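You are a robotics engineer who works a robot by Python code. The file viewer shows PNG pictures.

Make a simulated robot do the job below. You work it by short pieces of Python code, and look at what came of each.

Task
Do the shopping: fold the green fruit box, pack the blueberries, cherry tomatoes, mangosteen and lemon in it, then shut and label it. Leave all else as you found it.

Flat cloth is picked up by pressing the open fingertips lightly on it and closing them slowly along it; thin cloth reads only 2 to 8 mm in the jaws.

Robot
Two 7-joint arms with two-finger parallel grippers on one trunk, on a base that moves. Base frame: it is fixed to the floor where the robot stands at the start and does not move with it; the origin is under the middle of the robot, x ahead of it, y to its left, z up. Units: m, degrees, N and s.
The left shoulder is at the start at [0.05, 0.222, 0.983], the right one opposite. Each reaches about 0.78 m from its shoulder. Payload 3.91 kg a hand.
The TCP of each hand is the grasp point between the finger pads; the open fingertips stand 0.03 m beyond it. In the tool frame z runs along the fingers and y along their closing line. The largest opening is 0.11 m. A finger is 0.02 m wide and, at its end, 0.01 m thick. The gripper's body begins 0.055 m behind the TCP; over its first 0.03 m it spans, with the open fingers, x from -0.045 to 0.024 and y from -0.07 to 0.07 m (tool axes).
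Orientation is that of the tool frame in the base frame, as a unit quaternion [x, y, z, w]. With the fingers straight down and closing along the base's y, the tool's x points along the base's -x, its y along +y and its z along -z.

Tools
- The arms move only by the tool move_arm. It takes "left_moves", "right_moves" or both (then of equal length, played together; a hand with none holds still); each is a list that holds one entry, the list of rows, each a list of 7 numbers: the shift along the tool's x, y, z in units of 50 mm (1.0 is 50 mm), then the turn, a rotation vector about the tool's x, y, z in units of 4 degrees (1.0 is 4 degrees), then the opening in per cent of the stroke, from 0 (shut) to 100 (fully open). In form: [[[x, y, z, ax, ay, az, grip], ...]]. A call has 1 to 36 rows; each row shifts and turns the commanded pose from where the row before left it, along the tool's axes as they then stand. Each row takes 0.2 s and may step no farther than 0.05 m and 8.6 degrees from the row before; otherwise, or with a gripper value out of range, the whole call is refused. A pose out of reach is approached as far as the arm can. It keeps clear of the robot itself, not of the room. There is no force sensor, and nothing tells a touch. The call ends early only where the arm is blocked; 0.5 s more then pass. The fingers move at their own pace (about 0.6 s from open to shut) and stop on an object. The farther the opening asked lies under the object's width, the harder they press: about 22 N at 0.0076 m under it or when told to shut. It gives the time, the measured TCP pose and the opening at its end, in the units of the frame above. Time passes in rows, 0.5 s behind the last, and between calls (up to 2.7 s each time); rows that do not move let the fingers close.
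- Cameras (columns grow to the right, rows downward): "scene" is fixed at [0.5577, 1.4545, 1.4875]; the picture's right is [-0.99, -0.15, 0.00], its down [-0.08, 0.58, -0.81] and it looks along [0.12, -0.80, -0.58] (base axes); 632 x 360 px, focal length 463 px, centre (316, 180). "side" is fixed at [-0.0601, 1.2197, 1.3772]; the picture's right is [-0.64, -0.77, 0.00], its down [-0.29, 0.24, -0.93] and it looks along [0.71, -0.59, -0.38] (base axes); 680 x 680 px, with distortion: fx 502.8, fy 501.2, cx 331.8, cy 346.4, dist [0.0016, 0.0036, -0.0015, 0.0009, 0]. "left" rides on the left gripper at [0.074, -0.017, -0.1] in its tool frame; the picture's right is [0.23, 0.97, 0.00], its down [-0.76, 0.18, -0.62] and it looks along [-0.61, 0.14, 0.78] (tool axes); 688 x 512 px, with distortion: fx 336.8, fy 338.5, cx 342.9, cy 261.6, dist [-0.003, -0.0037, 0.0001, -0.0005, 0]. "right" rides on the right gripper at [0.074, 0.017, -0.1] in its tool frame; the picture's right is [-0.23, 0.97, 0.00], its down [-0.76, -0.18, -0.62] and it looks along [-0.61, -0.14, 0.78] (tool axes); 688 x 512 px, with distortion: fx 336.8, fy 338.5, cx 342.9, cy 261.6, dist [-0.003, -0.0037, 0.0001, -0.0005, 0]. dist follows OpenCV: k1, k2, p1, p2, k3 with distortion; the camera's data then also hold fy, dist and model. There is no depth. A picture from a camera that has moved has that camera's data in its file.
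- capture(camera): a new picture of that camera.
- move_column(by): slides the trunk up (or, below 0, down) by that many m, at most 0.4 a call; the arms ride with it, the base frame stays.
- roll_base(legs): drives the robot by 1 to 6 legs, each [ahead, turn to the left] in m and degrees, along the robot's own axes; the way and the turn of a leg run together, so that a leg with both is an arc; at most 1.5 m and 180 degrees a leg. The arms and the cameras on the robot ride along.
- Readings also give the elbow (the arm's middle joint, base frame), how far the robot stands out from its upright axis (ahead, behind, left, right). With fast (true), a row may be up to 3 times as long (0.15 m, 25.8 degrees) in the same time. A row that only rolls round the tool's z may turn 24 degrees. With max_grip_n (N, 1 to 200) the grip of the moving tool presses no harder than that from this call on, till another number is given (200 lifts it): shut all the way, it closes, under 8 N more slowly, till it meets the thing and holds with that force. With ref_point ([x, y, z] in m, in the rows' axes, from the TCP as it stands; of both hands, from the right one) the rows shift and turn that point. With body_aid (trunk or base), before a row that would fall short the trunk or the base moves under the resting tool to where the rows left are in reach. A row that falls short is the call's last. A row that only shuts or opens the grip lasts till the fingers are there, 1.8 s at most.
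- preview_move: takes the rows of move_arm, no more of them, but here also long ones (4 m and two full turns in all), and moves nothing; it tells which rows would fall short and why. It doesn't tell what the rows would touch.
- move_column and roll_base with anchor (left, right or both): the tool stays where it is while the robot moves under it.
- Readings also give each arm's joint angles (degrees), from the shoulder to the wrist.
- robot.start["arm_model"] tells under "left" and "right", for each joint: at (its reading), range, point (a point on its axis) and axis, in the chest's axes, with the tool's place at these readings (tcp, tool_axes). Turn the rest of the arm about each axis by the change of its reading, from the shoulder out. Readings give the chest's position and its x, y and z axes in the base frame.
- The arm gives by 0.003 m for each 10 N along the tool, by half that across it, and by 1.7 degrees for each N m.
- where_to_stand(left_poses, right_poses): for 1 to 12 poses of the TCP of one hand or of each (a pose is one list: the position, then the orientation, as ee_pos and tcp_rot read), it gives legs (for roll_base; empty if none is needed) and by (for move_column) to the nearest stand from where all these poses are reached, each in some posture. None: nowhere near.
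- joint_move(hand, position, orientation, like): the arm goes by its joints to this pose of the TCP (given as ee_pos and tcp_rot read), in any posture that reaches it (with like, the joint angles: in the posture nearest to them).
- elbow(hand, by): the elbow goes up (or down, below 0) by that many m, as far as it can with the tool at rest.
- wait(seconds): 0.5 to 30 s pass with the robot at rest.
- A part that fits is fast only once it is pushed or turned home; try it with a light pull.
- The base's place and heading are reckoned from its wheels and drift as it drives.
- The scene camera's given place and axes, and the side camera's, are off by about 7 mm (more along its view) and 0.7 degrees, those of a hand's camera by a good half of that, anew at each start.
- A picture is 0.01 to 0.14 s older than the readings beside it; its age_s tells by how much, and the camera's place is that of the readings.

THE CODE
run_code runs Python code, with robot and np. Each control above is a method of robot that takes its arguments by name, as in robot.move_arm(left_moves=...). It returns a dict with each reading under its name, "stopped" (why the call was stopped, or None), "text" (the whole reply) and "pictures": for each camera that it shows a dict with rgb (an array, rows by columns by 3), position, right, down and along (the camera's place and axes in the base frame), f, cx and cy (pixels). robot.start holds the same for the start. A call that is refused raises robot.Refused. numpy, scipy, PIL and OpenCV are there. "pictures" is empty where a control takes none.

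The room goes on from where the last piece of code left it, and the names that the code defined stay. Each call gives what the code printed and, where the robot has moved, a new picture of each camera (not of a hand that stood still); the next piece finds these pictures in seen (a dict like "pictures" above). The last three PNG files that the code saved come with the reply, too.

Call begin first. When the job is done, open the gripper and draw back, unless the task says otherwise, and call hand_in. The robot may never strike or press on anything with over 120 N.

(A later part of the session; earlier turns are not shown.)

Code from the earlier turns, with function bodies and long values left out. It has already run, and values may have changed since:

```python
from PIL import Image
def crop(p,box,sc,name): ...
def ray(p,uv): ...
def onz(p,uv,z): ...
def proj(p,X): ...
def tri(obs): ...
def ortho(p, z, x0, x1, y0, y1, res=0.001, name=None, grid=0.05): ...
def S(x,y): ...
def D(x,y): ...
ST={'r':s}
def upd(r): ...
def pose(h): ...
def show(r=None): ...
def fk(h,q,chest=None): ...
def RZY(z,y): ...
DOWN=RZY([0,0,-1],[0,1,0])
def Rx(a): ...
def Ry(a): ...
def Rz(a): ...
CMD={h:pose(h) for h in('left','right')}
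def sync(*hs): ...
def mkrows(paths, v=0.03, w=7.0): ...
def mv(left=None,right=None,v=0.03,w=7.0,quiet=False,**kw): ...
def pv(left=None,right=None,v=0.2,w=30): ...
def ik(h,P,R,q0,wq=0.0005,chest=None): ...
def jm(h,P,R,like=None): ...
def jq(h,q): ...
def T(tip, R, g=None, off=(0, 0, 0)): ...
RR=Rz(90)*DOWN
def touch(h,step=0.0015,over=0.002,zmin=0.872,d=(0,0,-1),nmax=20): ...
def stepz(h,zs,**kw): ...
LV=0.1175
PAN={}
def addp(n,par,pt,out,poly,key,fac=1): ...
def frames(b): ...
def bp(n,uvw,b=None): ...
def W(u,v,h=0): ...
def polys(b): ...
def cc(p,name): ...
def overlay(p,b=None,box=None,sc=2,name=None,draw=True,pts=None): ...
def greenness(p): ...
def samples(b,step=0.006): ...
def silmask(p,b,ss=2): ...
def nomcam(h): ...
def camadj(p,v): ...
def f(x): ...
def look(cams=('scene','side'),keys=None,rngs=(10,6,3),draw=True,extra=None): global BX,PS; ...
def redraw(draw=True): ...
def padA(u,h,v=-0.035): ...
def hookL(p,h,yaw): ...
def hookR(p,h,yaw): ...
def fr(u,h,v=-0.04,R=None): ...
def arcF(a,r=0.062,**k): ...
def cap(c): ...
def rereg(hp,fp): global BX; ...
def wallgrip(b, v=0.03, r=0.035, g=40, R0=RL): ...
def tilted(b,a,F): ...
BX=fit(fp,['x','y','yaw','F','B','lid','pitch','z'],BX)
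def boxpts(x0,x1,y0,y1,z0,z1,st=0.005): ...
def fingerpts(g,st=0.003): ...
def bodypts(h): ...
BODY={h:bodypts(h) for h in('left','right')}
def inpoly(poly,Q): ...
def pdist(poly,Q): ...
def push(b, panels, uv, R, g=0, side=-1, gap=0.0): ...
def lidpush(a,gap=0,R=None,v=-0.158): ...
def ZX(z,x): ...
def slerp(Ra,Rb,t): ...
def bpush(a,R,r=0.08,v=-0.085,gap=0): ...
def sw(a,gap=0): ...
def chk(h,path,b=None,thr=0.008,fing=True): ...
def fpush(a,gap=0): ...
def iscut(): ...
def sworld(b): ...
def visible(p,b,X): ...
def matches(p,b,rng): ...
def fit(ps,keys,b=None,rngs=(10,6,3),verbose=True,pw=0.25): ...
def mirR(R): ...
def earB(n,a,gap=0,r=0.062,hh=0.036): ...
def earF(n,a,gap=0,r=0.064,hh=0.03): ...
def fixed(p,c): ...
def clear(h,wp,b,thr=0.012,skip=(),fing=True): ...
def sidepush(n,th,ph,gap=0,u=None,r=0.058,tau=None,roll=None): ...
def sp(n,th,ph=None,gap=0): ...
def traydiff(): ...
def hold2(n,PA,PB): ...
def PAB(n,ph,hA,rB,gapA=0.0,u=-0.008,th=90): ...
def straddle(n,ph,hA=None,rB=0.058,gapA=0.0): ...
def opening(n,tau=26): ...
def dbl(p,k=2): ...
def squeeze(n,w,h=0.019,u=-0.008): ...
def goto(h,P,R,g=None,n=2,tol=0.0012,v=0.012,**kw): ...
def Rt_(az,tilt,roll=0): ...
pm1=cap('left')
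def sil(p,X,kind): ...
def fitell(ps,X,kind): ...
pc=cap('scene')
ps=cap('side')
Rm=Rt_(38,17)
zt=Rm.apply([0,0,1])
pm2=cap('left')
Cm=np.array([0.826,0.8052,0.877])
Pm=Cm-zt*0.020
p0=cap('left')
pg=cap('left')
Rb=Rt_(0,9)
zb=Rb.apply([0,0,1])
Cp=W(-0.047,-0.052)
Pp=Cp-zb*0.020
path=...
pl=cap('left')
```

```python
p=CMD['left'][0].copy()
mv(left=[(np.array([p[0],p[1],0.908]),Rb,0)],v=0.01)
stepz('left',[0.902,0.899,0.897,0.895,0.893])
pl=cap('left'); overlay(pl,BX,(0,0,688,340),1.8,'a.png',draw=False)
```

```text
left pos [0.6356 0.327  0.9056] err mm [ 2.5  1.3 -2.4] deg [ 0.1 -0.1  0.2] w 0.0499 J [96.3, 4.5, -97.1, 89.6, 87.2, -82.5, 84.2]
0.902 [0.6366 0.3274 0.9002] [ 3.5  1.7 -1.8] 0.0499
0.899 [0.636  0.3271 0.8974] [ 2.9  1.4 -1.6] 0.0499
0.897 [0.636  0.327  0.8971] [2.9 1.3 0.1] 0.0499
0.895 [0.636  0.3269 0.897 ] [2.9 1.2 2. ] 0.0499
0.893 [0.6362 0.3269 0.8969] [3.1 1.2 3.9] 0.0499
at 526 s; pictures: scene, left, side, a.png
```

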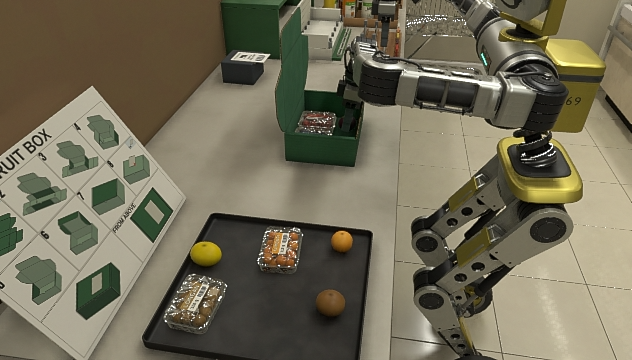

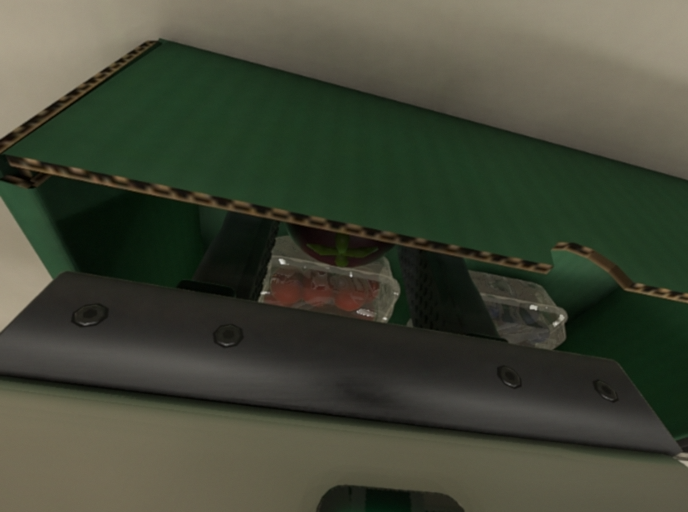

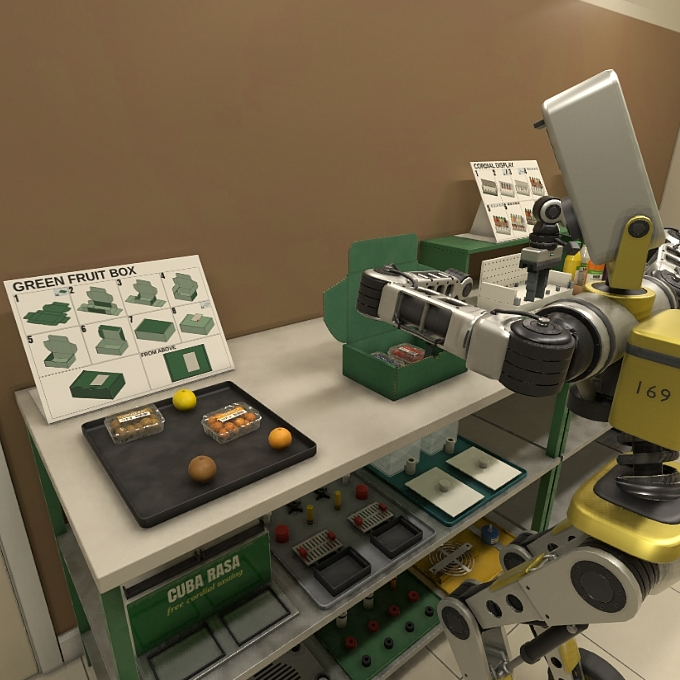

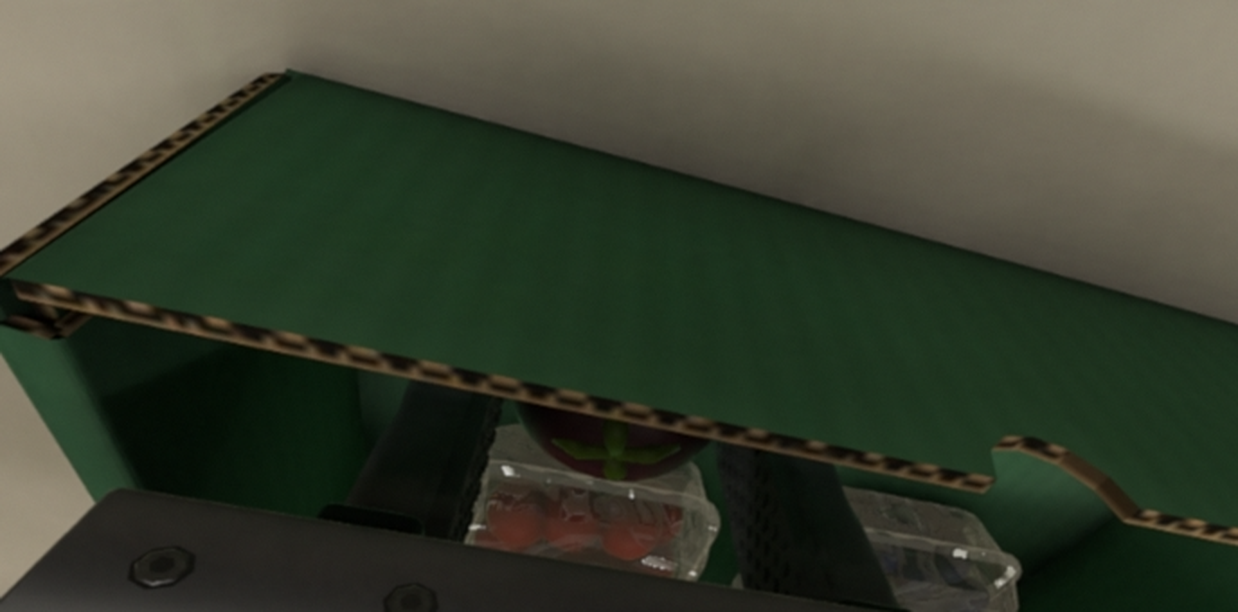

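```python
p=CMD['left'][0].copy(); p[2]=0.898
mv(left=[(p,Rb,0)],quiet=True)
mv(left=[(p,Rb,52),(p,Rb,55),(p,Rb,55)])
mv(left=[(np.array([p[0],p[1],0.96]),Rb,55),(np.array([0.665,0.385,1.02]),DOWN,100)],v=0.02); pbox=cap('left')
Rl=Rt_(25,27); zt=Rl.apply([0,0,1]); Cl=np.array([0.842,0.881,0.876]); Pl=Cl-zt*0.020
path=[(np.array([0.66,0.64,1.03]),Rt_(10,12),70),(np.array([0.77,0.82,1.0]),Rl,60),(Pl-zt*0.05,Rl,56)]
chk('left',path); pv(left=path+[(Pl,Rl,56)])
mv(left=path,v=0.025)
pl2=cap('left'); overlay(pl2,None,(0,0,688,340),1.8,'a.png',draw=False,pts=[Cl])
L2=fitell([pm1,pl2,pc,ps],Cl,'lem')
ortho(pbox,0.878,0.58,0.80,0.24,0.52,0.0004,'c.png',grid=0.02);
```

```text
left pos [0.6374 0.327  0.8946] err mm [ 4.3  1.3 -3.4] deg [ 0.2 -0.1  0.4] w 0.0602 J [95.3, 4.2, -98.6, 89.1, 86.4, -81.0, 84.3]
left pos [0.6682 0.3855 1.016 ] err mm [ 3.2  0.5 -4. ] deg [ 0.1 -0.1  0.1] w 0.1102 J [104.7, 11.1, -88.7, 79.0, 103.4, -96.8, 67.4]
 chk left 28 [0.813 0.868 0.938] ['finger-obst1 5']
every row is in reach
left pos [0.8124 0.8715 0.9358] err mm [-0.8  3.9 -2.6] deg [ 0.  -0.4  0.4] w 0.0631 J [91.0, 52.5, -91.8, 56.3, 77.5, -65.5, 30.8]
lem [ 0.8405  0.8795  0.879   0.0281  0.0224  0.0204 -5.5891] 0.53
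at 535 s; pictures: scene, left, side, a.png, c.png
```

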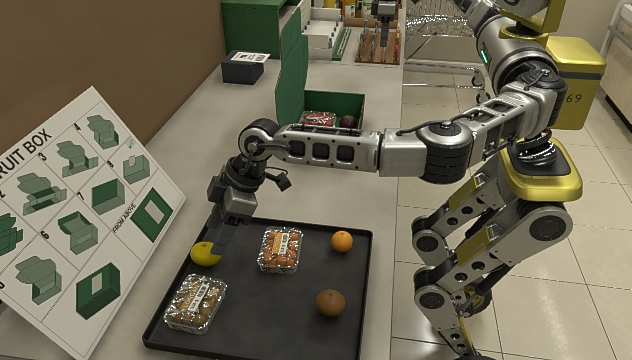

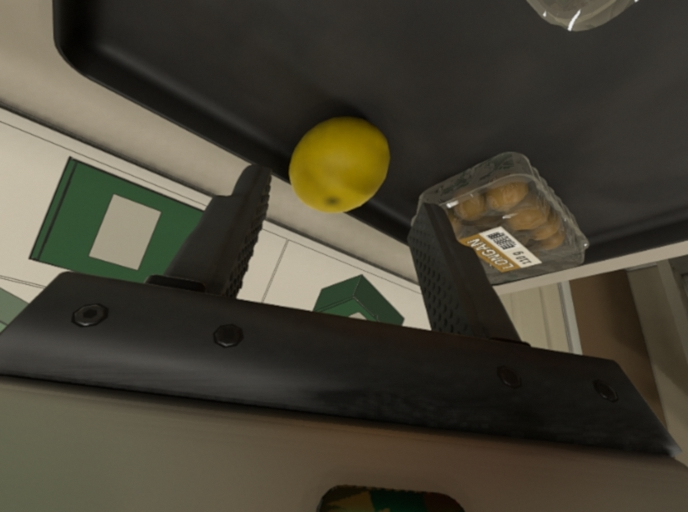

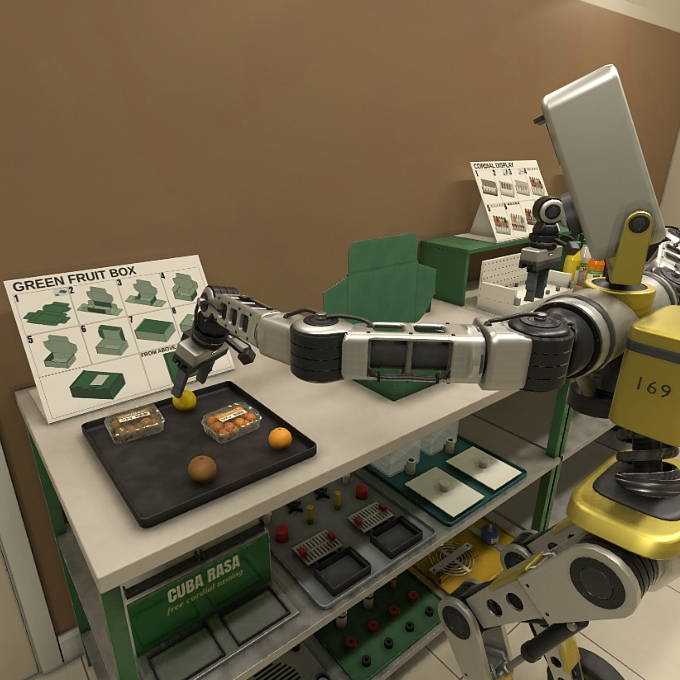

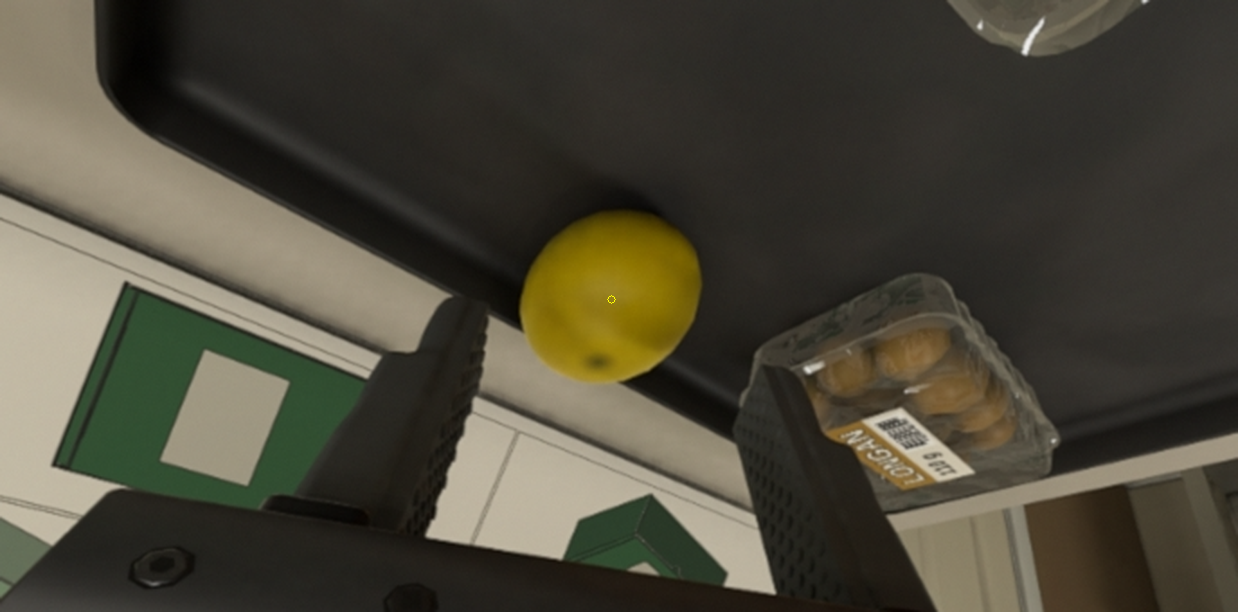

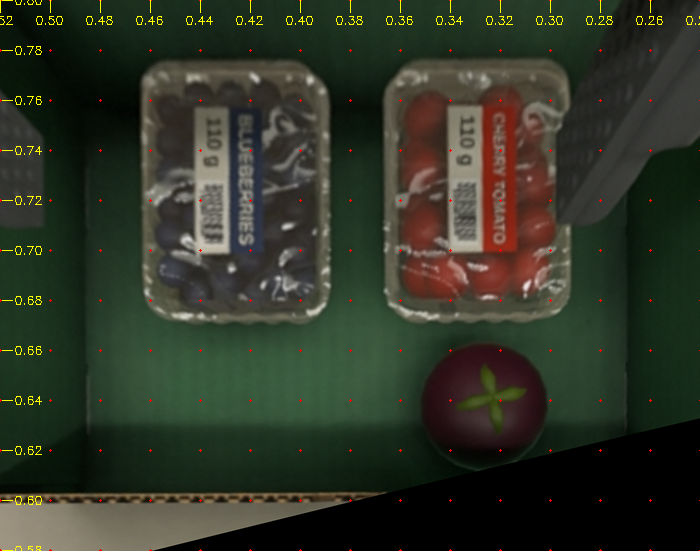

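```python
Cl=np.array([0.8415,0.8803,0.8765]); Pl=Cl-zt*0.020
goto('left',Pl-zt*0.035,Rl,53)
d=CMD['left'][0]-(Pl-zt*0.035)
mv(left=[(Pl+d+[0,0,0.0015],Rl,53)],v=0.008)
p0=cap('left'); p=CMD['left'][0].copy()
mv(left=[(p,Rl,0)],max_grip_n=10)
Pg=pose('left')[0].copy(); pg=cap('left')
mv(left=[(p+[-0.004,-0.001,0.025],Rl,0)],v=0.006)
pl=cap('left')
Image.fromarray(np.vstack([p0['rgb'][100:340],pg['rgb'][100:340],pl['rgb'][100:340]]).astype(np.uint8)).resize((1032,1080)).save('a.png'); print(Pg-Pl)
```

```text
left [0.8185 0.8699 0.9222] [-0.4  0.2 -3.3] 0.058
left pos [0.8351 0.8767 0.8945] err mm [ 1.8  2.  -1.3] deg [ 0.  -0.4  0.4] w 0.058 J [85.6, 45.7, -90.3, 43.6, 79.1, -60.2, 25.2]
left pos [0.8351 0.8767 0.8943] err mm [ 1.8  2.  -1.5] deg [ 0.  -0.4  0.4] w 0.046 J [85.6, 45.7, -90.3, 43.5, 79.1, -60.2, 25.2]
left pos [0.8309 0.8762 0.9193] err mm [ 1.6  2.5 -1.5] deg [ 0.  -0.4  0.4] w 0.0456 J [88.1, 47.5, -89.7, 47.0, 78.1, -63.4, 26.4]
[ 0.0018  0.0002 -0.    ]
at 541 s; pictures: scene, left, side, a.png
```

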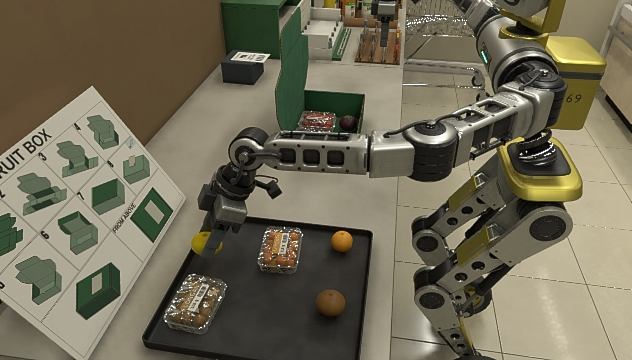

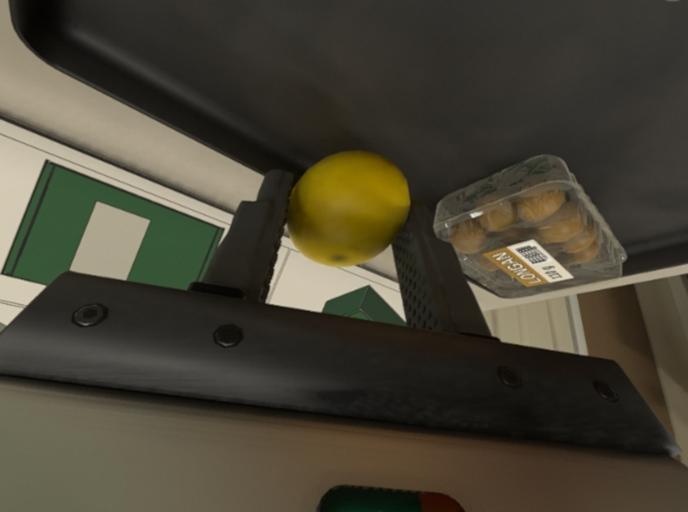

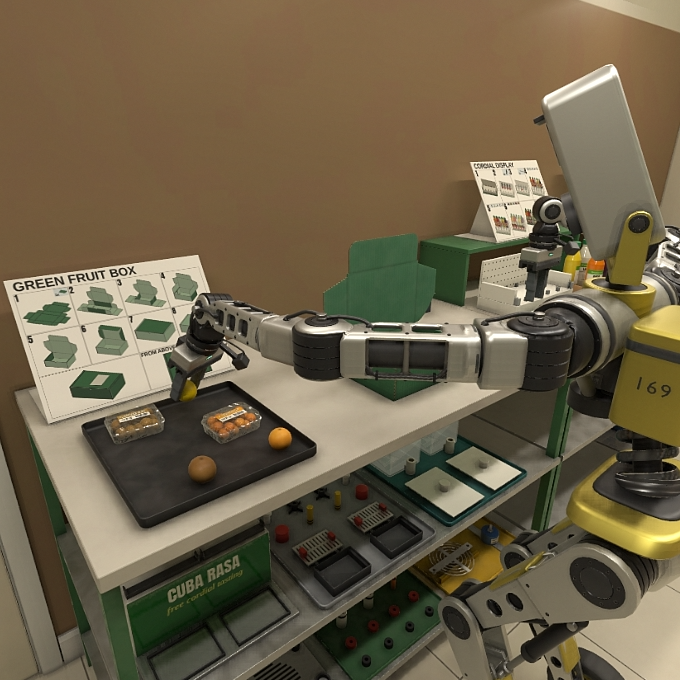

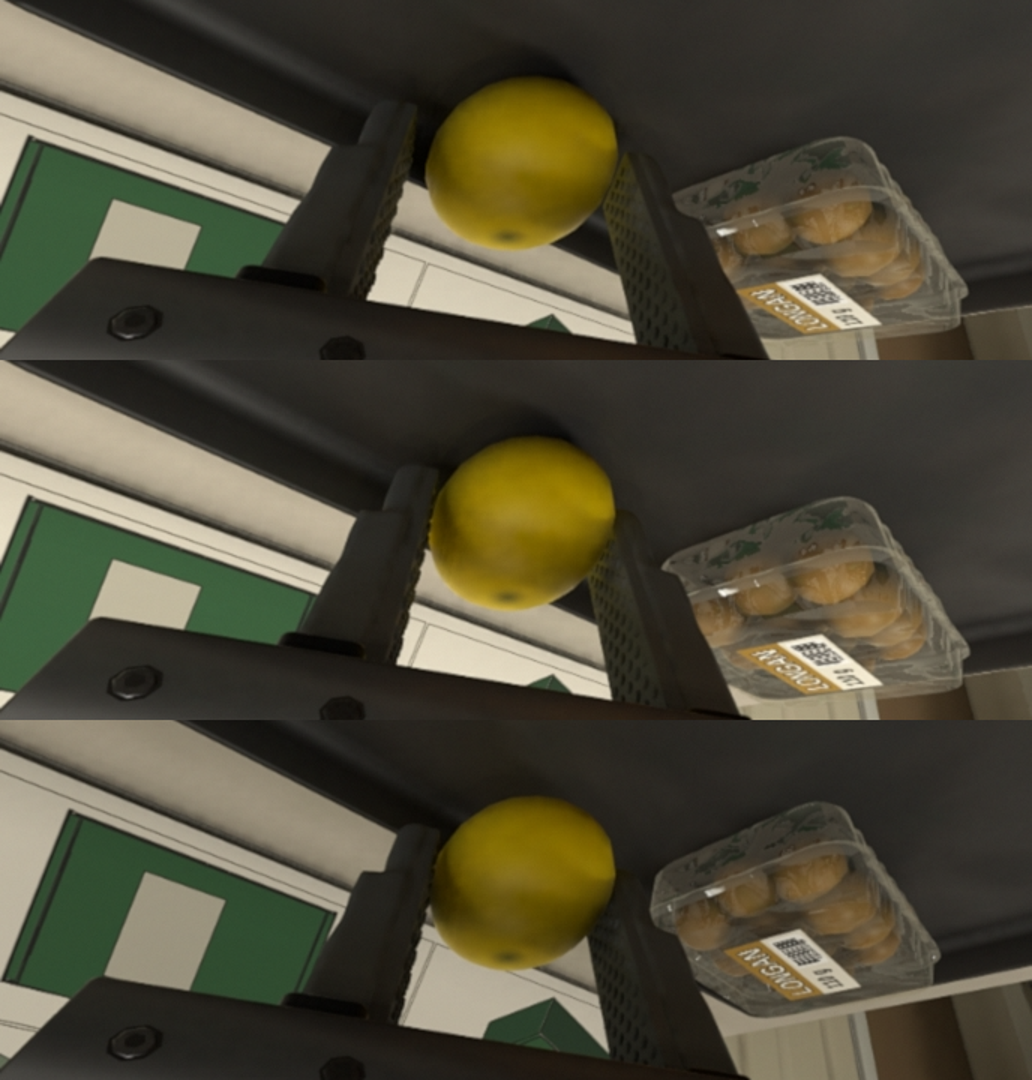

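```python
Rb=Rt_(-16,8); zb=Rb.apply([0,0,1]); Cp=W(-0.047,0.045); Pp=Cp-zb*0.019
path=[(np.array([0.79,0.85,1.0]),Rl,0),(np.array([0.66,0.64,1.02]),Rt_(5,14),0),(np.array([Pp[0],0.45,1.01]),Rb,0),(np.array([Pp[0]-0.002,Pp[1],0.99]),Rb,0),(np.array([Pp[0]-0.003,Pp[1],0.945]),Rb,0)]
chk('left',[(w[0],w[1],42) for w in path]+[(np.array([Pp[0],Pp[1],0.894]),Rb,52)])
mv(left=path,v=0.02,w=5)
goto('left',(Pp[0],Pp[1],0.94),Rb,0)
pl=cap('left'); overlay(pl,BX,(0,0,688,340),1.8,'a.png',draw=False); traydiff()
p=CMD['left'][0].copy()
mv(left=[(np.array([p[0],p[1],0.906]),Rb,0)],v=0.01)
for z in [0.901,0.898,0.896,0.894,0.892,0.890]:
    stepz('left',[z])
    if pose('left')[0][2]-z>0.001: break
```

```text
chk left 0 [0.821 0.869 0.937] ['finger-obst1 3']
left pos [0.6358 0.4254 0.9404] err mm [ 1.8  1.6 -4.6] deg [ 0.1 -0.1  0.2] w 0.0456 J [95.6, 24.3, -91.6, 103.5, 87.9, -85.8, 62.1]
left [0.6378 0.4232 0.9372] [ 0.8 -0.6 -2.8] 0.0456
tray [0 0] 0.837; orange [0 0] 0.769; kumq [0 0] 0.96; kiwi [0 0] 0.926; longan [0 0] 0.988; 
left pos [0.6378 0.4235 0.9028] err mm [ 2.9 -0.2 -3.2] deg [ 0.  -0.2  0.2] w 0.0456 J [92.1, 24.0, -95.2, 103.3, 83.6, -81.7, 62.7]
0.901 [0.6388 0.4248 0.8982] [ 3.9  1.1 -2.8] 0.0456
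0.898 [0.6376 0.4242 0.8972] [ 2.7  0.5 -0.8] 0.0456
0.896 [0.6376 0.4241 0.8971] [2.7 0.4 1.1] 0.0456
at 552 s; pictures: scene, left, side, a.png
```

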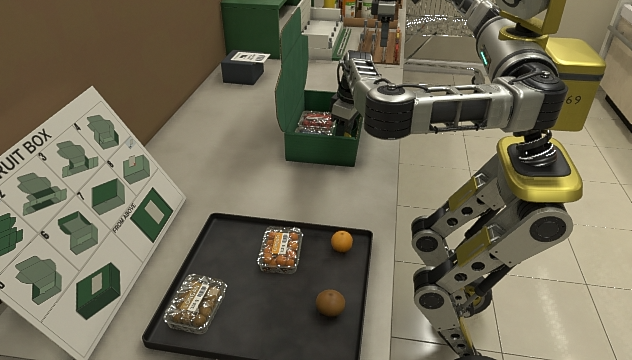

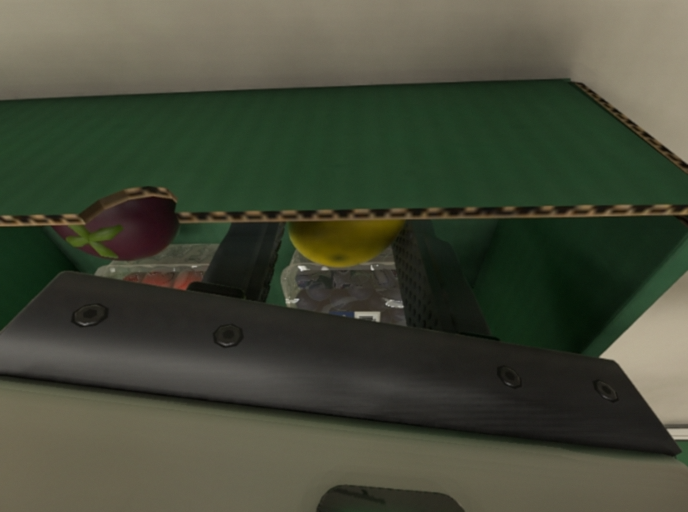

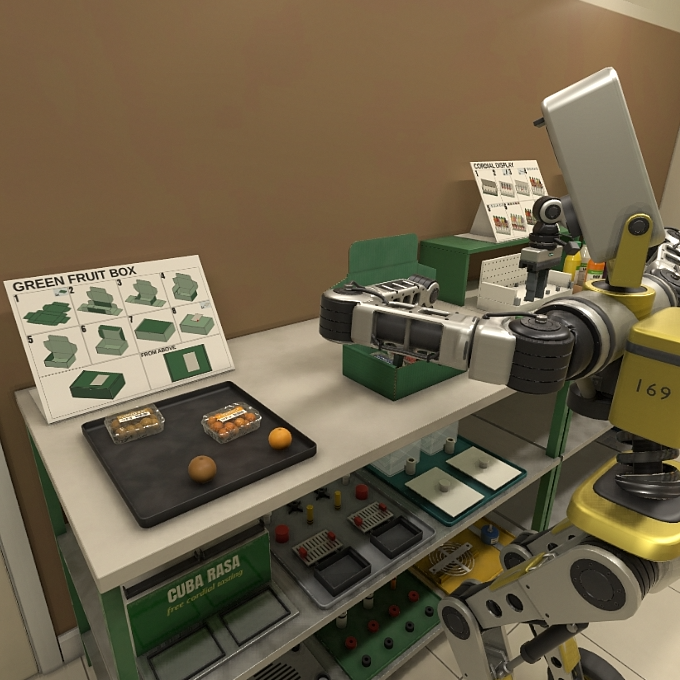

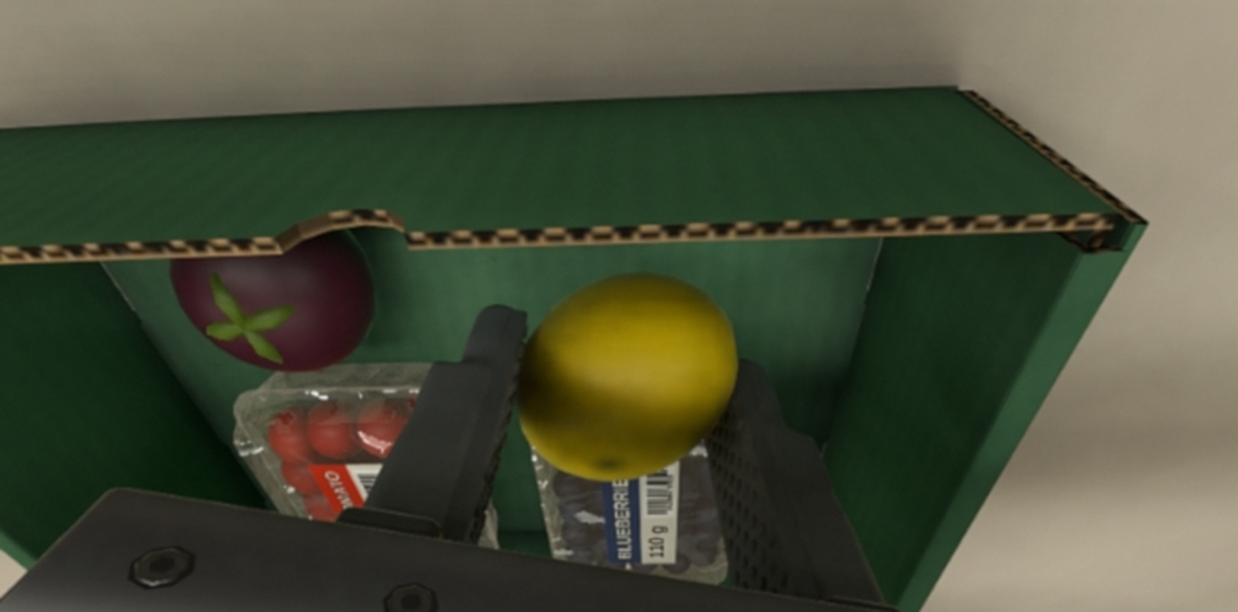

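```python
p=CMD['left'][0].copy(); p[2]=0.898
mv(left=[(p,Rb,0)],quiet=True)
mv(left=[(p,Rb,48),(p,Rb,51),(p,Rb,51)])
mv(left=[(np.array([p[0],p[1],0.96]),Rb,51),(np.array([0.66,0.39,1.04]),DOWN,100)],v=0.02); pbox=cap('left')
ortho(pbox,0.878,0.58,0.80,0.24,0.52,0.0004,'c.png',grid=0.02)
look(('scene','side','left'),['x','y','yaw','F','B','lid'],rngs=(6,3)); crop(pbox,(0,0,688,340),1.7,'a.png')
ortho(pbox,0.878,0.58,0.80,0.24,0.52,0.0004,'c.png',grid=0.02); print(BODY['left'].keys(),{k:(np.round(v.min(0),3),np.round(v.max(0),3)) for k,v in BODY['left'].items()})
```

```text
left pos [0.6379 0.4241 0.8974] err mm [ 3.   0.4 -0.6] deg [ 0.  -0.2  0.2] w 0.0558 J [91.9, 24.1, -95.2, 103.5, 83.2, -81.6, 62.8]
left pos [0.6643 0.3899 1.0373] err mm [ 4.3 -0.1 -2.7] deg [ 0.3 -0.1  0.5] w 0.1099 J [104.9, 11.6, -85.9, 79.6, 103.0, -99.7, 68.5]
n [468, 255, 86] med 0.36 {'x': 0.6863, 'y': 0.38, 'yaw': -0.2, 'F': 90.4, 'B': 90.6, 'lid': -2.0}
dict_keys(['body', 'wrist', 'cam']) {'body': (array([-0.046, -0.07 , -0.105]), array([ 0.026,  0.07 , -0.055])), 'wrist': (array([-0.04, -0.04, -0.23]), array([ 0.04 ,  0.04 , -0.105])), 'cam': (array([ 0.055, -0.037, -0.135]), array([ 0.1  ,  0.003, -0.088]))}
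at 556 s; pictures: scene, left, side, o_left.png, a.png, c.png
```

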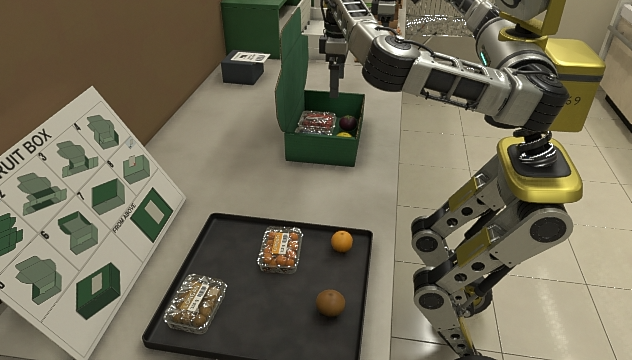

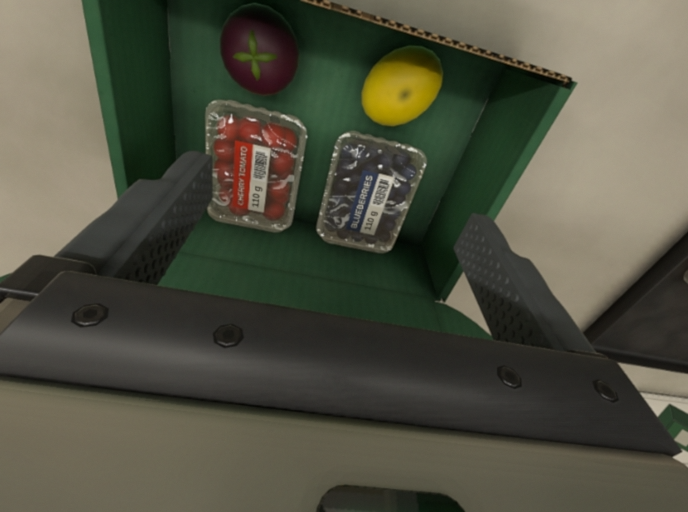

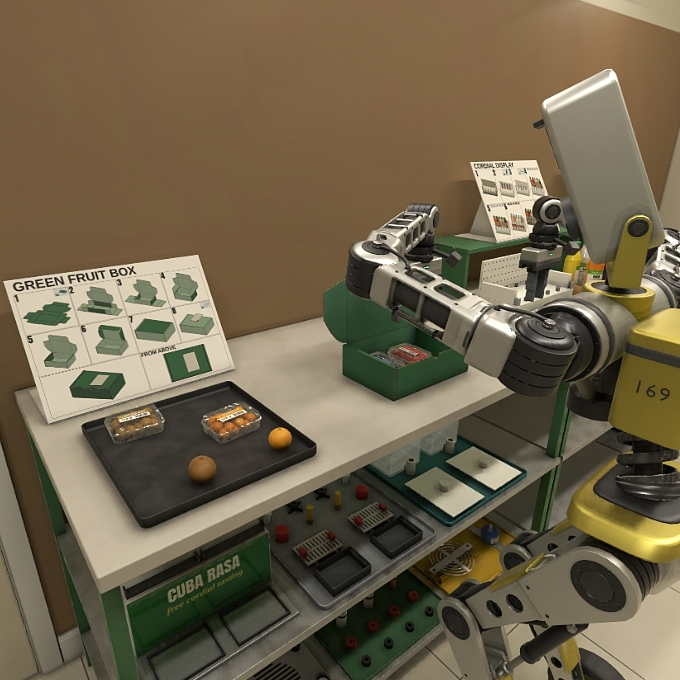

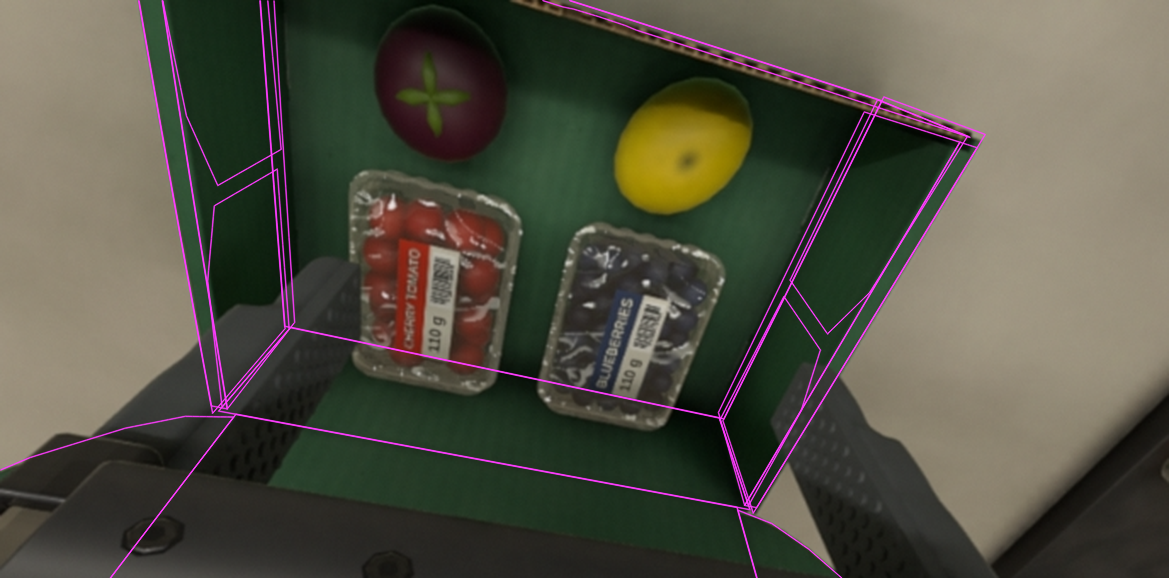

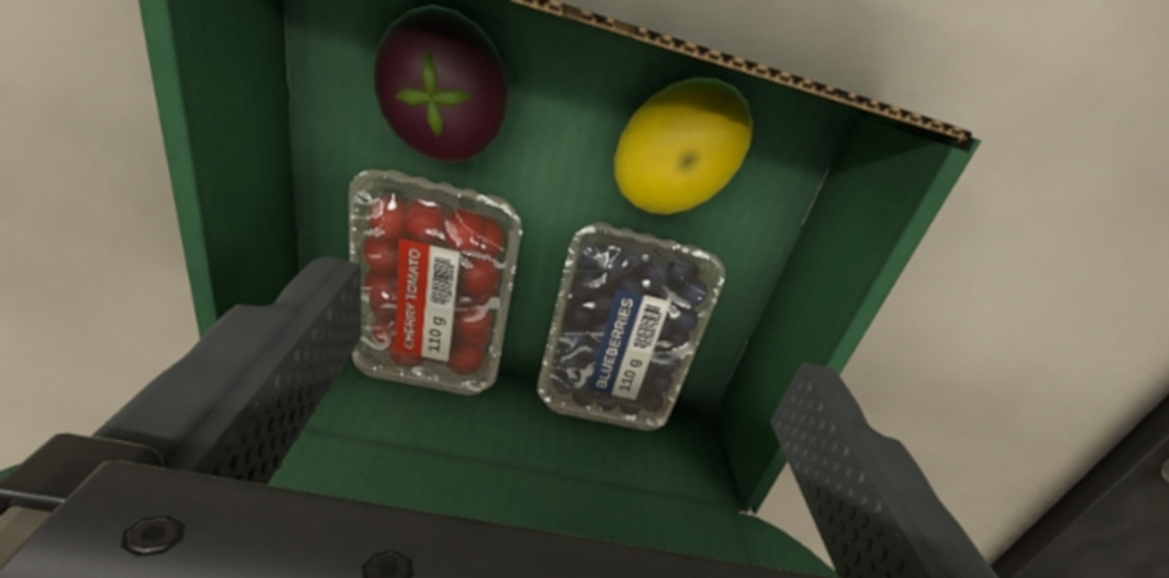

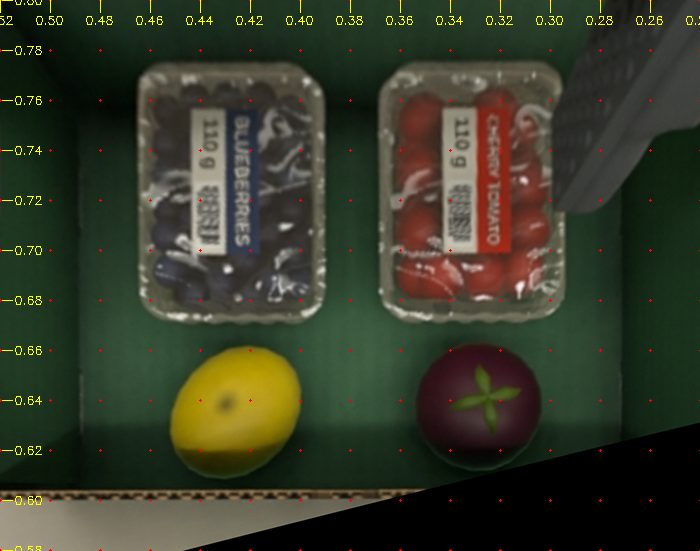

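```python
BX.update(x=0.6868,y=0.379,yaw=-0.2,F=90,B=90,lid=-1.3)
U1=0.1655;U2=0.3355
def tuckgrip(h,b,v=0.04,r=0.036,g=30,tilt=30):
    # v is measured toward the hand's own side
    R=Rx(tilt)*RR if h=='right' else mirR(Rx(tilt)*RR); sg=1 if h=='left' else -1
    psi=b['B']-90+b['lid']+b['tuck']
    return T(bp('tuck',(U2+r,sg*v,-0.0003),b),Rz(b['yaw'])*Ry(-psi)*R,g)
def dustpush(n,th,b=None,gap=0,r=0.05,s=0.108,az=15):
    b=dict(b or BX,**{'d'+n:th}); sg=1 if n=='L' else -1
    R=Rz(az)*Rx(-70)*DOWN
    if n=='R': R=mirR(R)
    return push(b,['d'+n],(U1+s,sg*(LV+r)),Rz(b['yaw'])*R,gap=gap)
print(list(PAN.keys()))
r=ST['r']; c0=np.array(r['chest position']);C0=np.array(r['chest axes']).T; ch=(c0+[0,0,0.1],C0)
q=r['right_joint angles']
for w in [tuckgrip('right',BX,0.02,0.09),tuckgrip('right',BX,0.02)]:
    q,e,a=ik('right',w[0],w[1],q,chest=ch); print('R',np.round(w[0],3),np.round(q),round(e*1000,1),round(a,1),clear('right',w,BX))
q=r['left_joint angles']
for th in (0,30,60,90,110,128):
    w=dustpush('L',th); q,e,a=ik('left',w[0],w[1],q,chest=ch); print('L',th,np.round(w[0],3),np.round(q),round(e*1000,1),round(a,1),clear('left',w,dict(BX,dL=th)))
for t in (0,30,60,90,105):
    b=dict(BX,tuck=t,dL=80,dR=80); w=tuckgrip('left',b,0.02,g=0); q,e,a=ik('left',w[0],w[1],q,chest=ch); print('T',t,np.round(w[0],3),np.round(q),round(e*1000,1),round(a,1),clear('left',w,b))
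```

```text
['base', 'F', 'B', 'lid', 'tuck', 'eFL', 'eBL', 'dL', 'sL', 'tL', 'iL', 'eFR', 'eBR', 'dR', 'sR', 'tR', 'iR']
R [0.78  0.344 1.217] [105.  13. -77.  44. 114. -94. -49.] 0.0 0.0 []
R [0.779 0.344 1.163] [ 99.  17. -78.  53. 112. -88. -48.] 0.0 0.0 []
L 0 [0.787 0.573 1.049] [ 60.  42. -51.  64. 128. -67.  16.] 0.0 0.0 ['finger-dL 0']
L 30 [0.755 0.573 1.05 ] [ 56.  48. -50.  76. 129. -63.  19.] 0.0 0.0 ['finger-dL 0']
L 60 [0.731 0.558 1.05 ] [ 53.  51. -50.  84. 128. -58.  22.] 0.0 0.0 ['finger-dL 0']
L 90 [0.719 0.531 1.051] [ 52.  51. -51.  90. 126. -54.  26.] 0.0 0.0 ['finger-dL 0']
L 110 [0.72  0.512 1.051] [ 53.  50. -53.  91. 124. -51.  28.] 0.0 0.0 ['finger-dL 0']
L 128 [0.724 0.5   1.05 ] [ 54.  48. -54.  91. 123. -50.  29.] 0.0 0.0 ['finger-dL 0']
T 0 [0.779 0.414 1.163] [ 96.  11. -69.  47. 104. -93. -51.] 0.0 0.0 ['finger-tuck 0']
T 30 [0.748 0.414 1.156] [ 88.  29. -68.  92.  82. -71. -38.] 0.0 0.0 ['finger-tuck 0']
T 60 [0.724 0.414 1.134] [ 74.  38. -67. 116.  42. -58. -27.] 0.0 0.0 ['finger-tuck 0']
T 90 [0.715 0.414 1.103] [ 49.  38. -64. 121. -10. -43. -22.] 0.0 0.0 ['finger-tuck 0']
T 105 [0.717 0.414 1.087] [ 34.  33. -56. 115. -41. -29. -15.] 0.0 0.0 ['finger-tuck 0']
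at 556 s; pictures: none, as the robot has not moved
```

```python
upd(robot.move_column(by=0.1)); sync(); show()
wg=tuckgrip('right',BX,0.02,g=35); zt=wg[1].apply([0,0,1])
pr=[(np.array([0.62,0.17,1.22]),Rx(15)*Rz(45)*DOWN,35),(np.array([0.72,0.28,1.24]),wg[1],35),(wg[0]-zt*0.07,wg[1],35)]
wd=dustpush('L',0,gap=0.012)
pl=[(np.array([0.63,0.56,1.14]),DOWN,0),(np.array([0.70,0.63,1.08]),wd[1],0),(wd[0]+[0,0.055,0.01],wd[1],0)]
chk('right',pr);chk('left',pl); pv(left=pl,right=pr)
mv(left=pl,right=pr,v=0.03)
look(('scene','side','left','right'),['x','y','yaw','lid','tuck','dL','dR'],rngs=(6,3))
```

```text
t 557.6 stopped None base [0.2082, 0.3772, 1.2] chest [0.2093, 0.3723, 1.1975] out [0.498, 0.293, 0.323, 0.567]
  left [0.6632 0.3901 1.1366] z [ 0.004  0.006 -1.   ] y [-0.008  1.     0.006] w 0.1099 J [105.0, 11.7, -86.0, 79.7, 103.1, -99.6, 68.4] elb [0.538, 0.6455, 1.2744]
  right [0.5621 0.0579 1.1397] z [-0.002 -0.002 -1.   ] y [-0.002  1.    -0.002] w 0.0333 J [116.8, 74.9, -92.9, 117.5, 107.3, -107.1, 46.4] elb [0.3626, -0.1269, 1.2371]
every row is in reach
left pos [0.8005 0.6278 1.0555] err mm [ 1.  -0.5 -3.2] deg [-0.3  0.2  0. ] w 0.0 J [70.4, 43.7, -65.4, 50.5, 142.1, -73.8, 5.4]
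right pos [0.7804 0.3086 1.2277] err mm [ 0.4 -0.1  4. ] deg [-0.2 -0.2 -0.3] w 0.0383 J [106.2, 17.1, -79.1, 45.4, 116.1, -95.3, -51.7]
n [424, 354, 32, 147] med 0.47 {'x': 0.686, 'y': 0.3797, 'yaw': 0.2, 'lid': -1.0, 'tuck': 0.1, 'dL': -0.8, 'dR': 2.1}
at 563 s; pictures: scene, right, left, side, o_side.png, o_left.png, o_right.png
```

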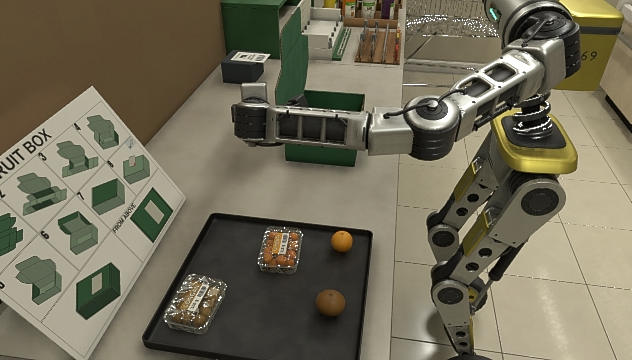

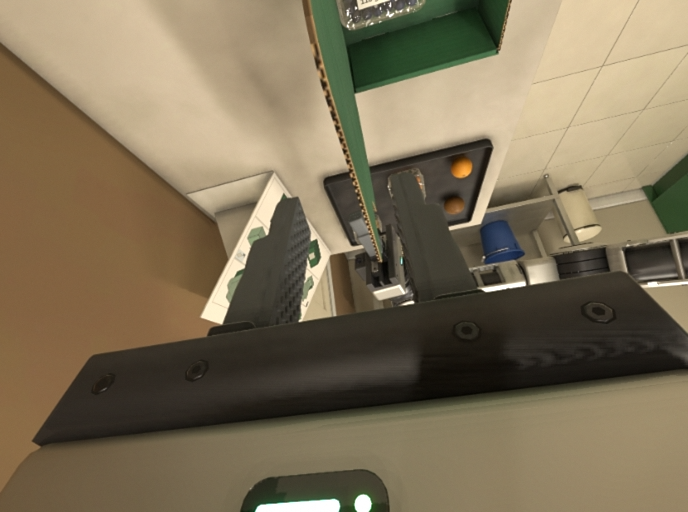

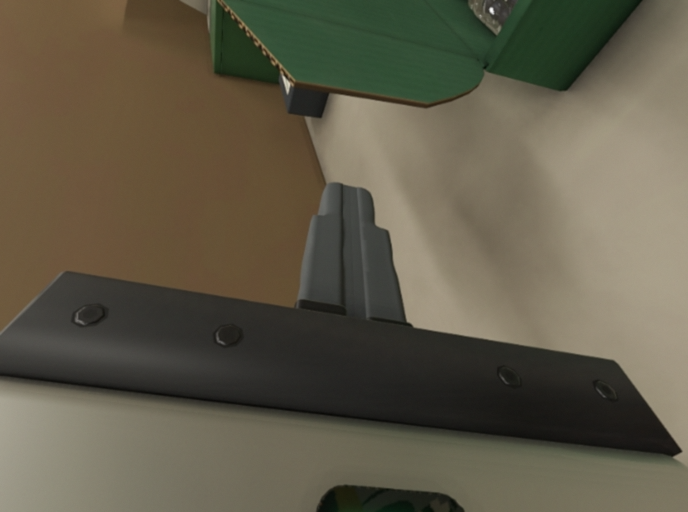

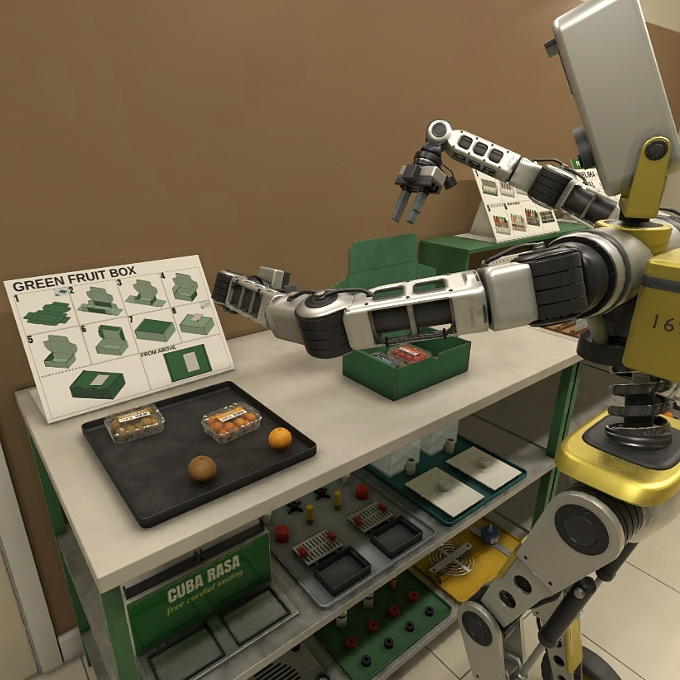

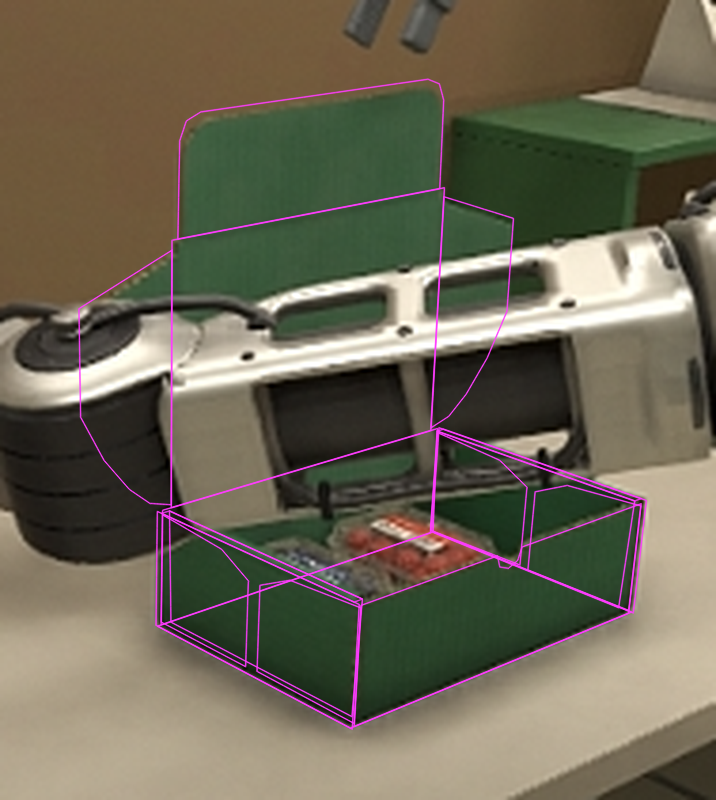

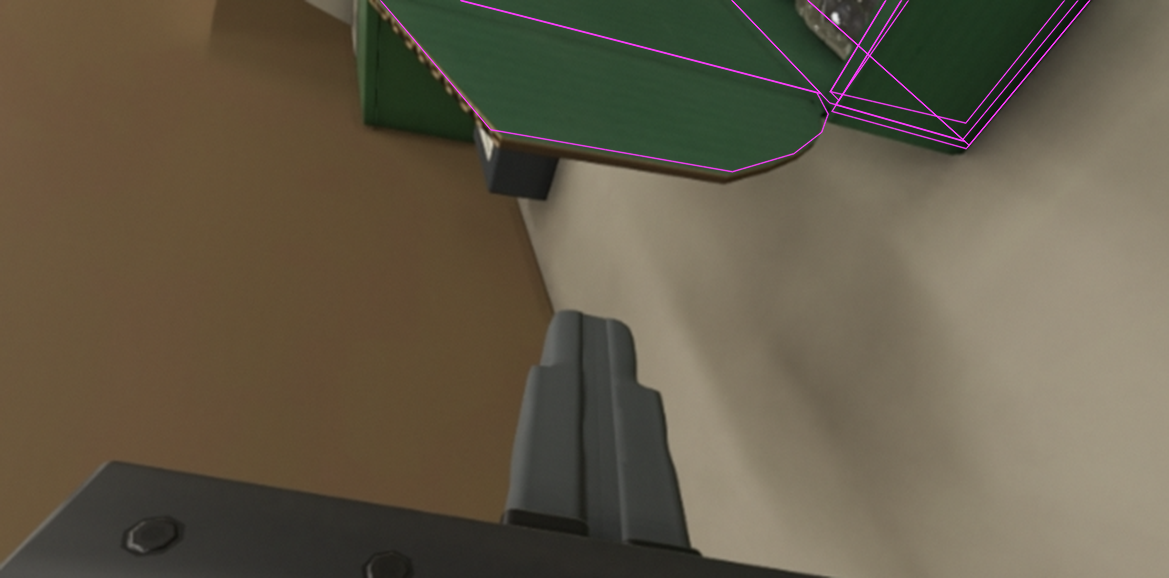

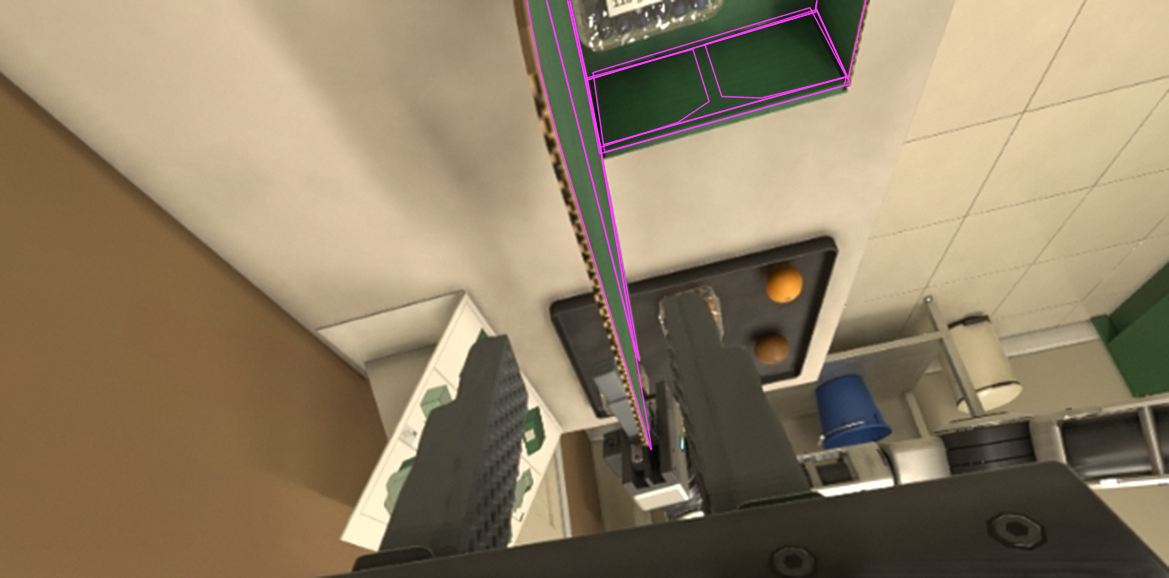

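```python
BX.update(yaw=0.0,dL=0,dR=0,tuck=0)
wg=tuckgrip('right',BX,0.02,r=0.034,g=35)
mv(right=[(wg[0]-[0,0,0.002],wg[1],35)],v=0.012)
mv(right=[(None,None,0)],max_grip_n=20)
wd=dustpush('L',0,gap=0.010)
mv(left=[wd,dustpush('L',0,gap=0.002)],v=0.012)
mv(left=[dustpush('L',th) for th in range(6,61,6)],v=0.012)
BX['dL']=60
look(('scene','side','left'),['x','y','yaw','dL'],rngs=(10,6,3))
```

```text
right pos [0.7781 0.3443 1.1618] err mm [ 1.4 -0.4  2.7] deg [-0.2  0.1 -0.4] w 0.0383 J [99.7, 17.7, -81.4, 54.9, 114.2, -85.5, -47.6]
right pos [0.7788 0.3431 1.1618] err mm [ 2.1 -1.6  2.7] deg [-0.   0.   0.1] w 0.0022 J [99.7, 17.7, -81.2, 54.5, 114.2, -85.9, -48.3]
left pos [0.7864 0.5741 1.0485] err mm [-0.9 -0.3 -0.6] deg [-0.3  0.2 -0.2] w 0.0 J [66.6, 45.0, -64.9, 64.3, 139.7, -63.0, 10.7]
left pos [0.7305 0.5601 1.0517] err mm [1.1 0.8 1.6] deg [-0.2  0.1  0.2] w 0.0 J [63.5, 55.8, -67.1, 85.3, 140.7, -52.4, 15.5]
n [351, 277, 128] med 0.5 {'x': 0.6817, 'y': 0.3774, 'yaw': 2.1, 'dL': 49.7}
at 570 s; pictures: scene, right, left, side, o_scene.png, o_side.png, o_left.png
```

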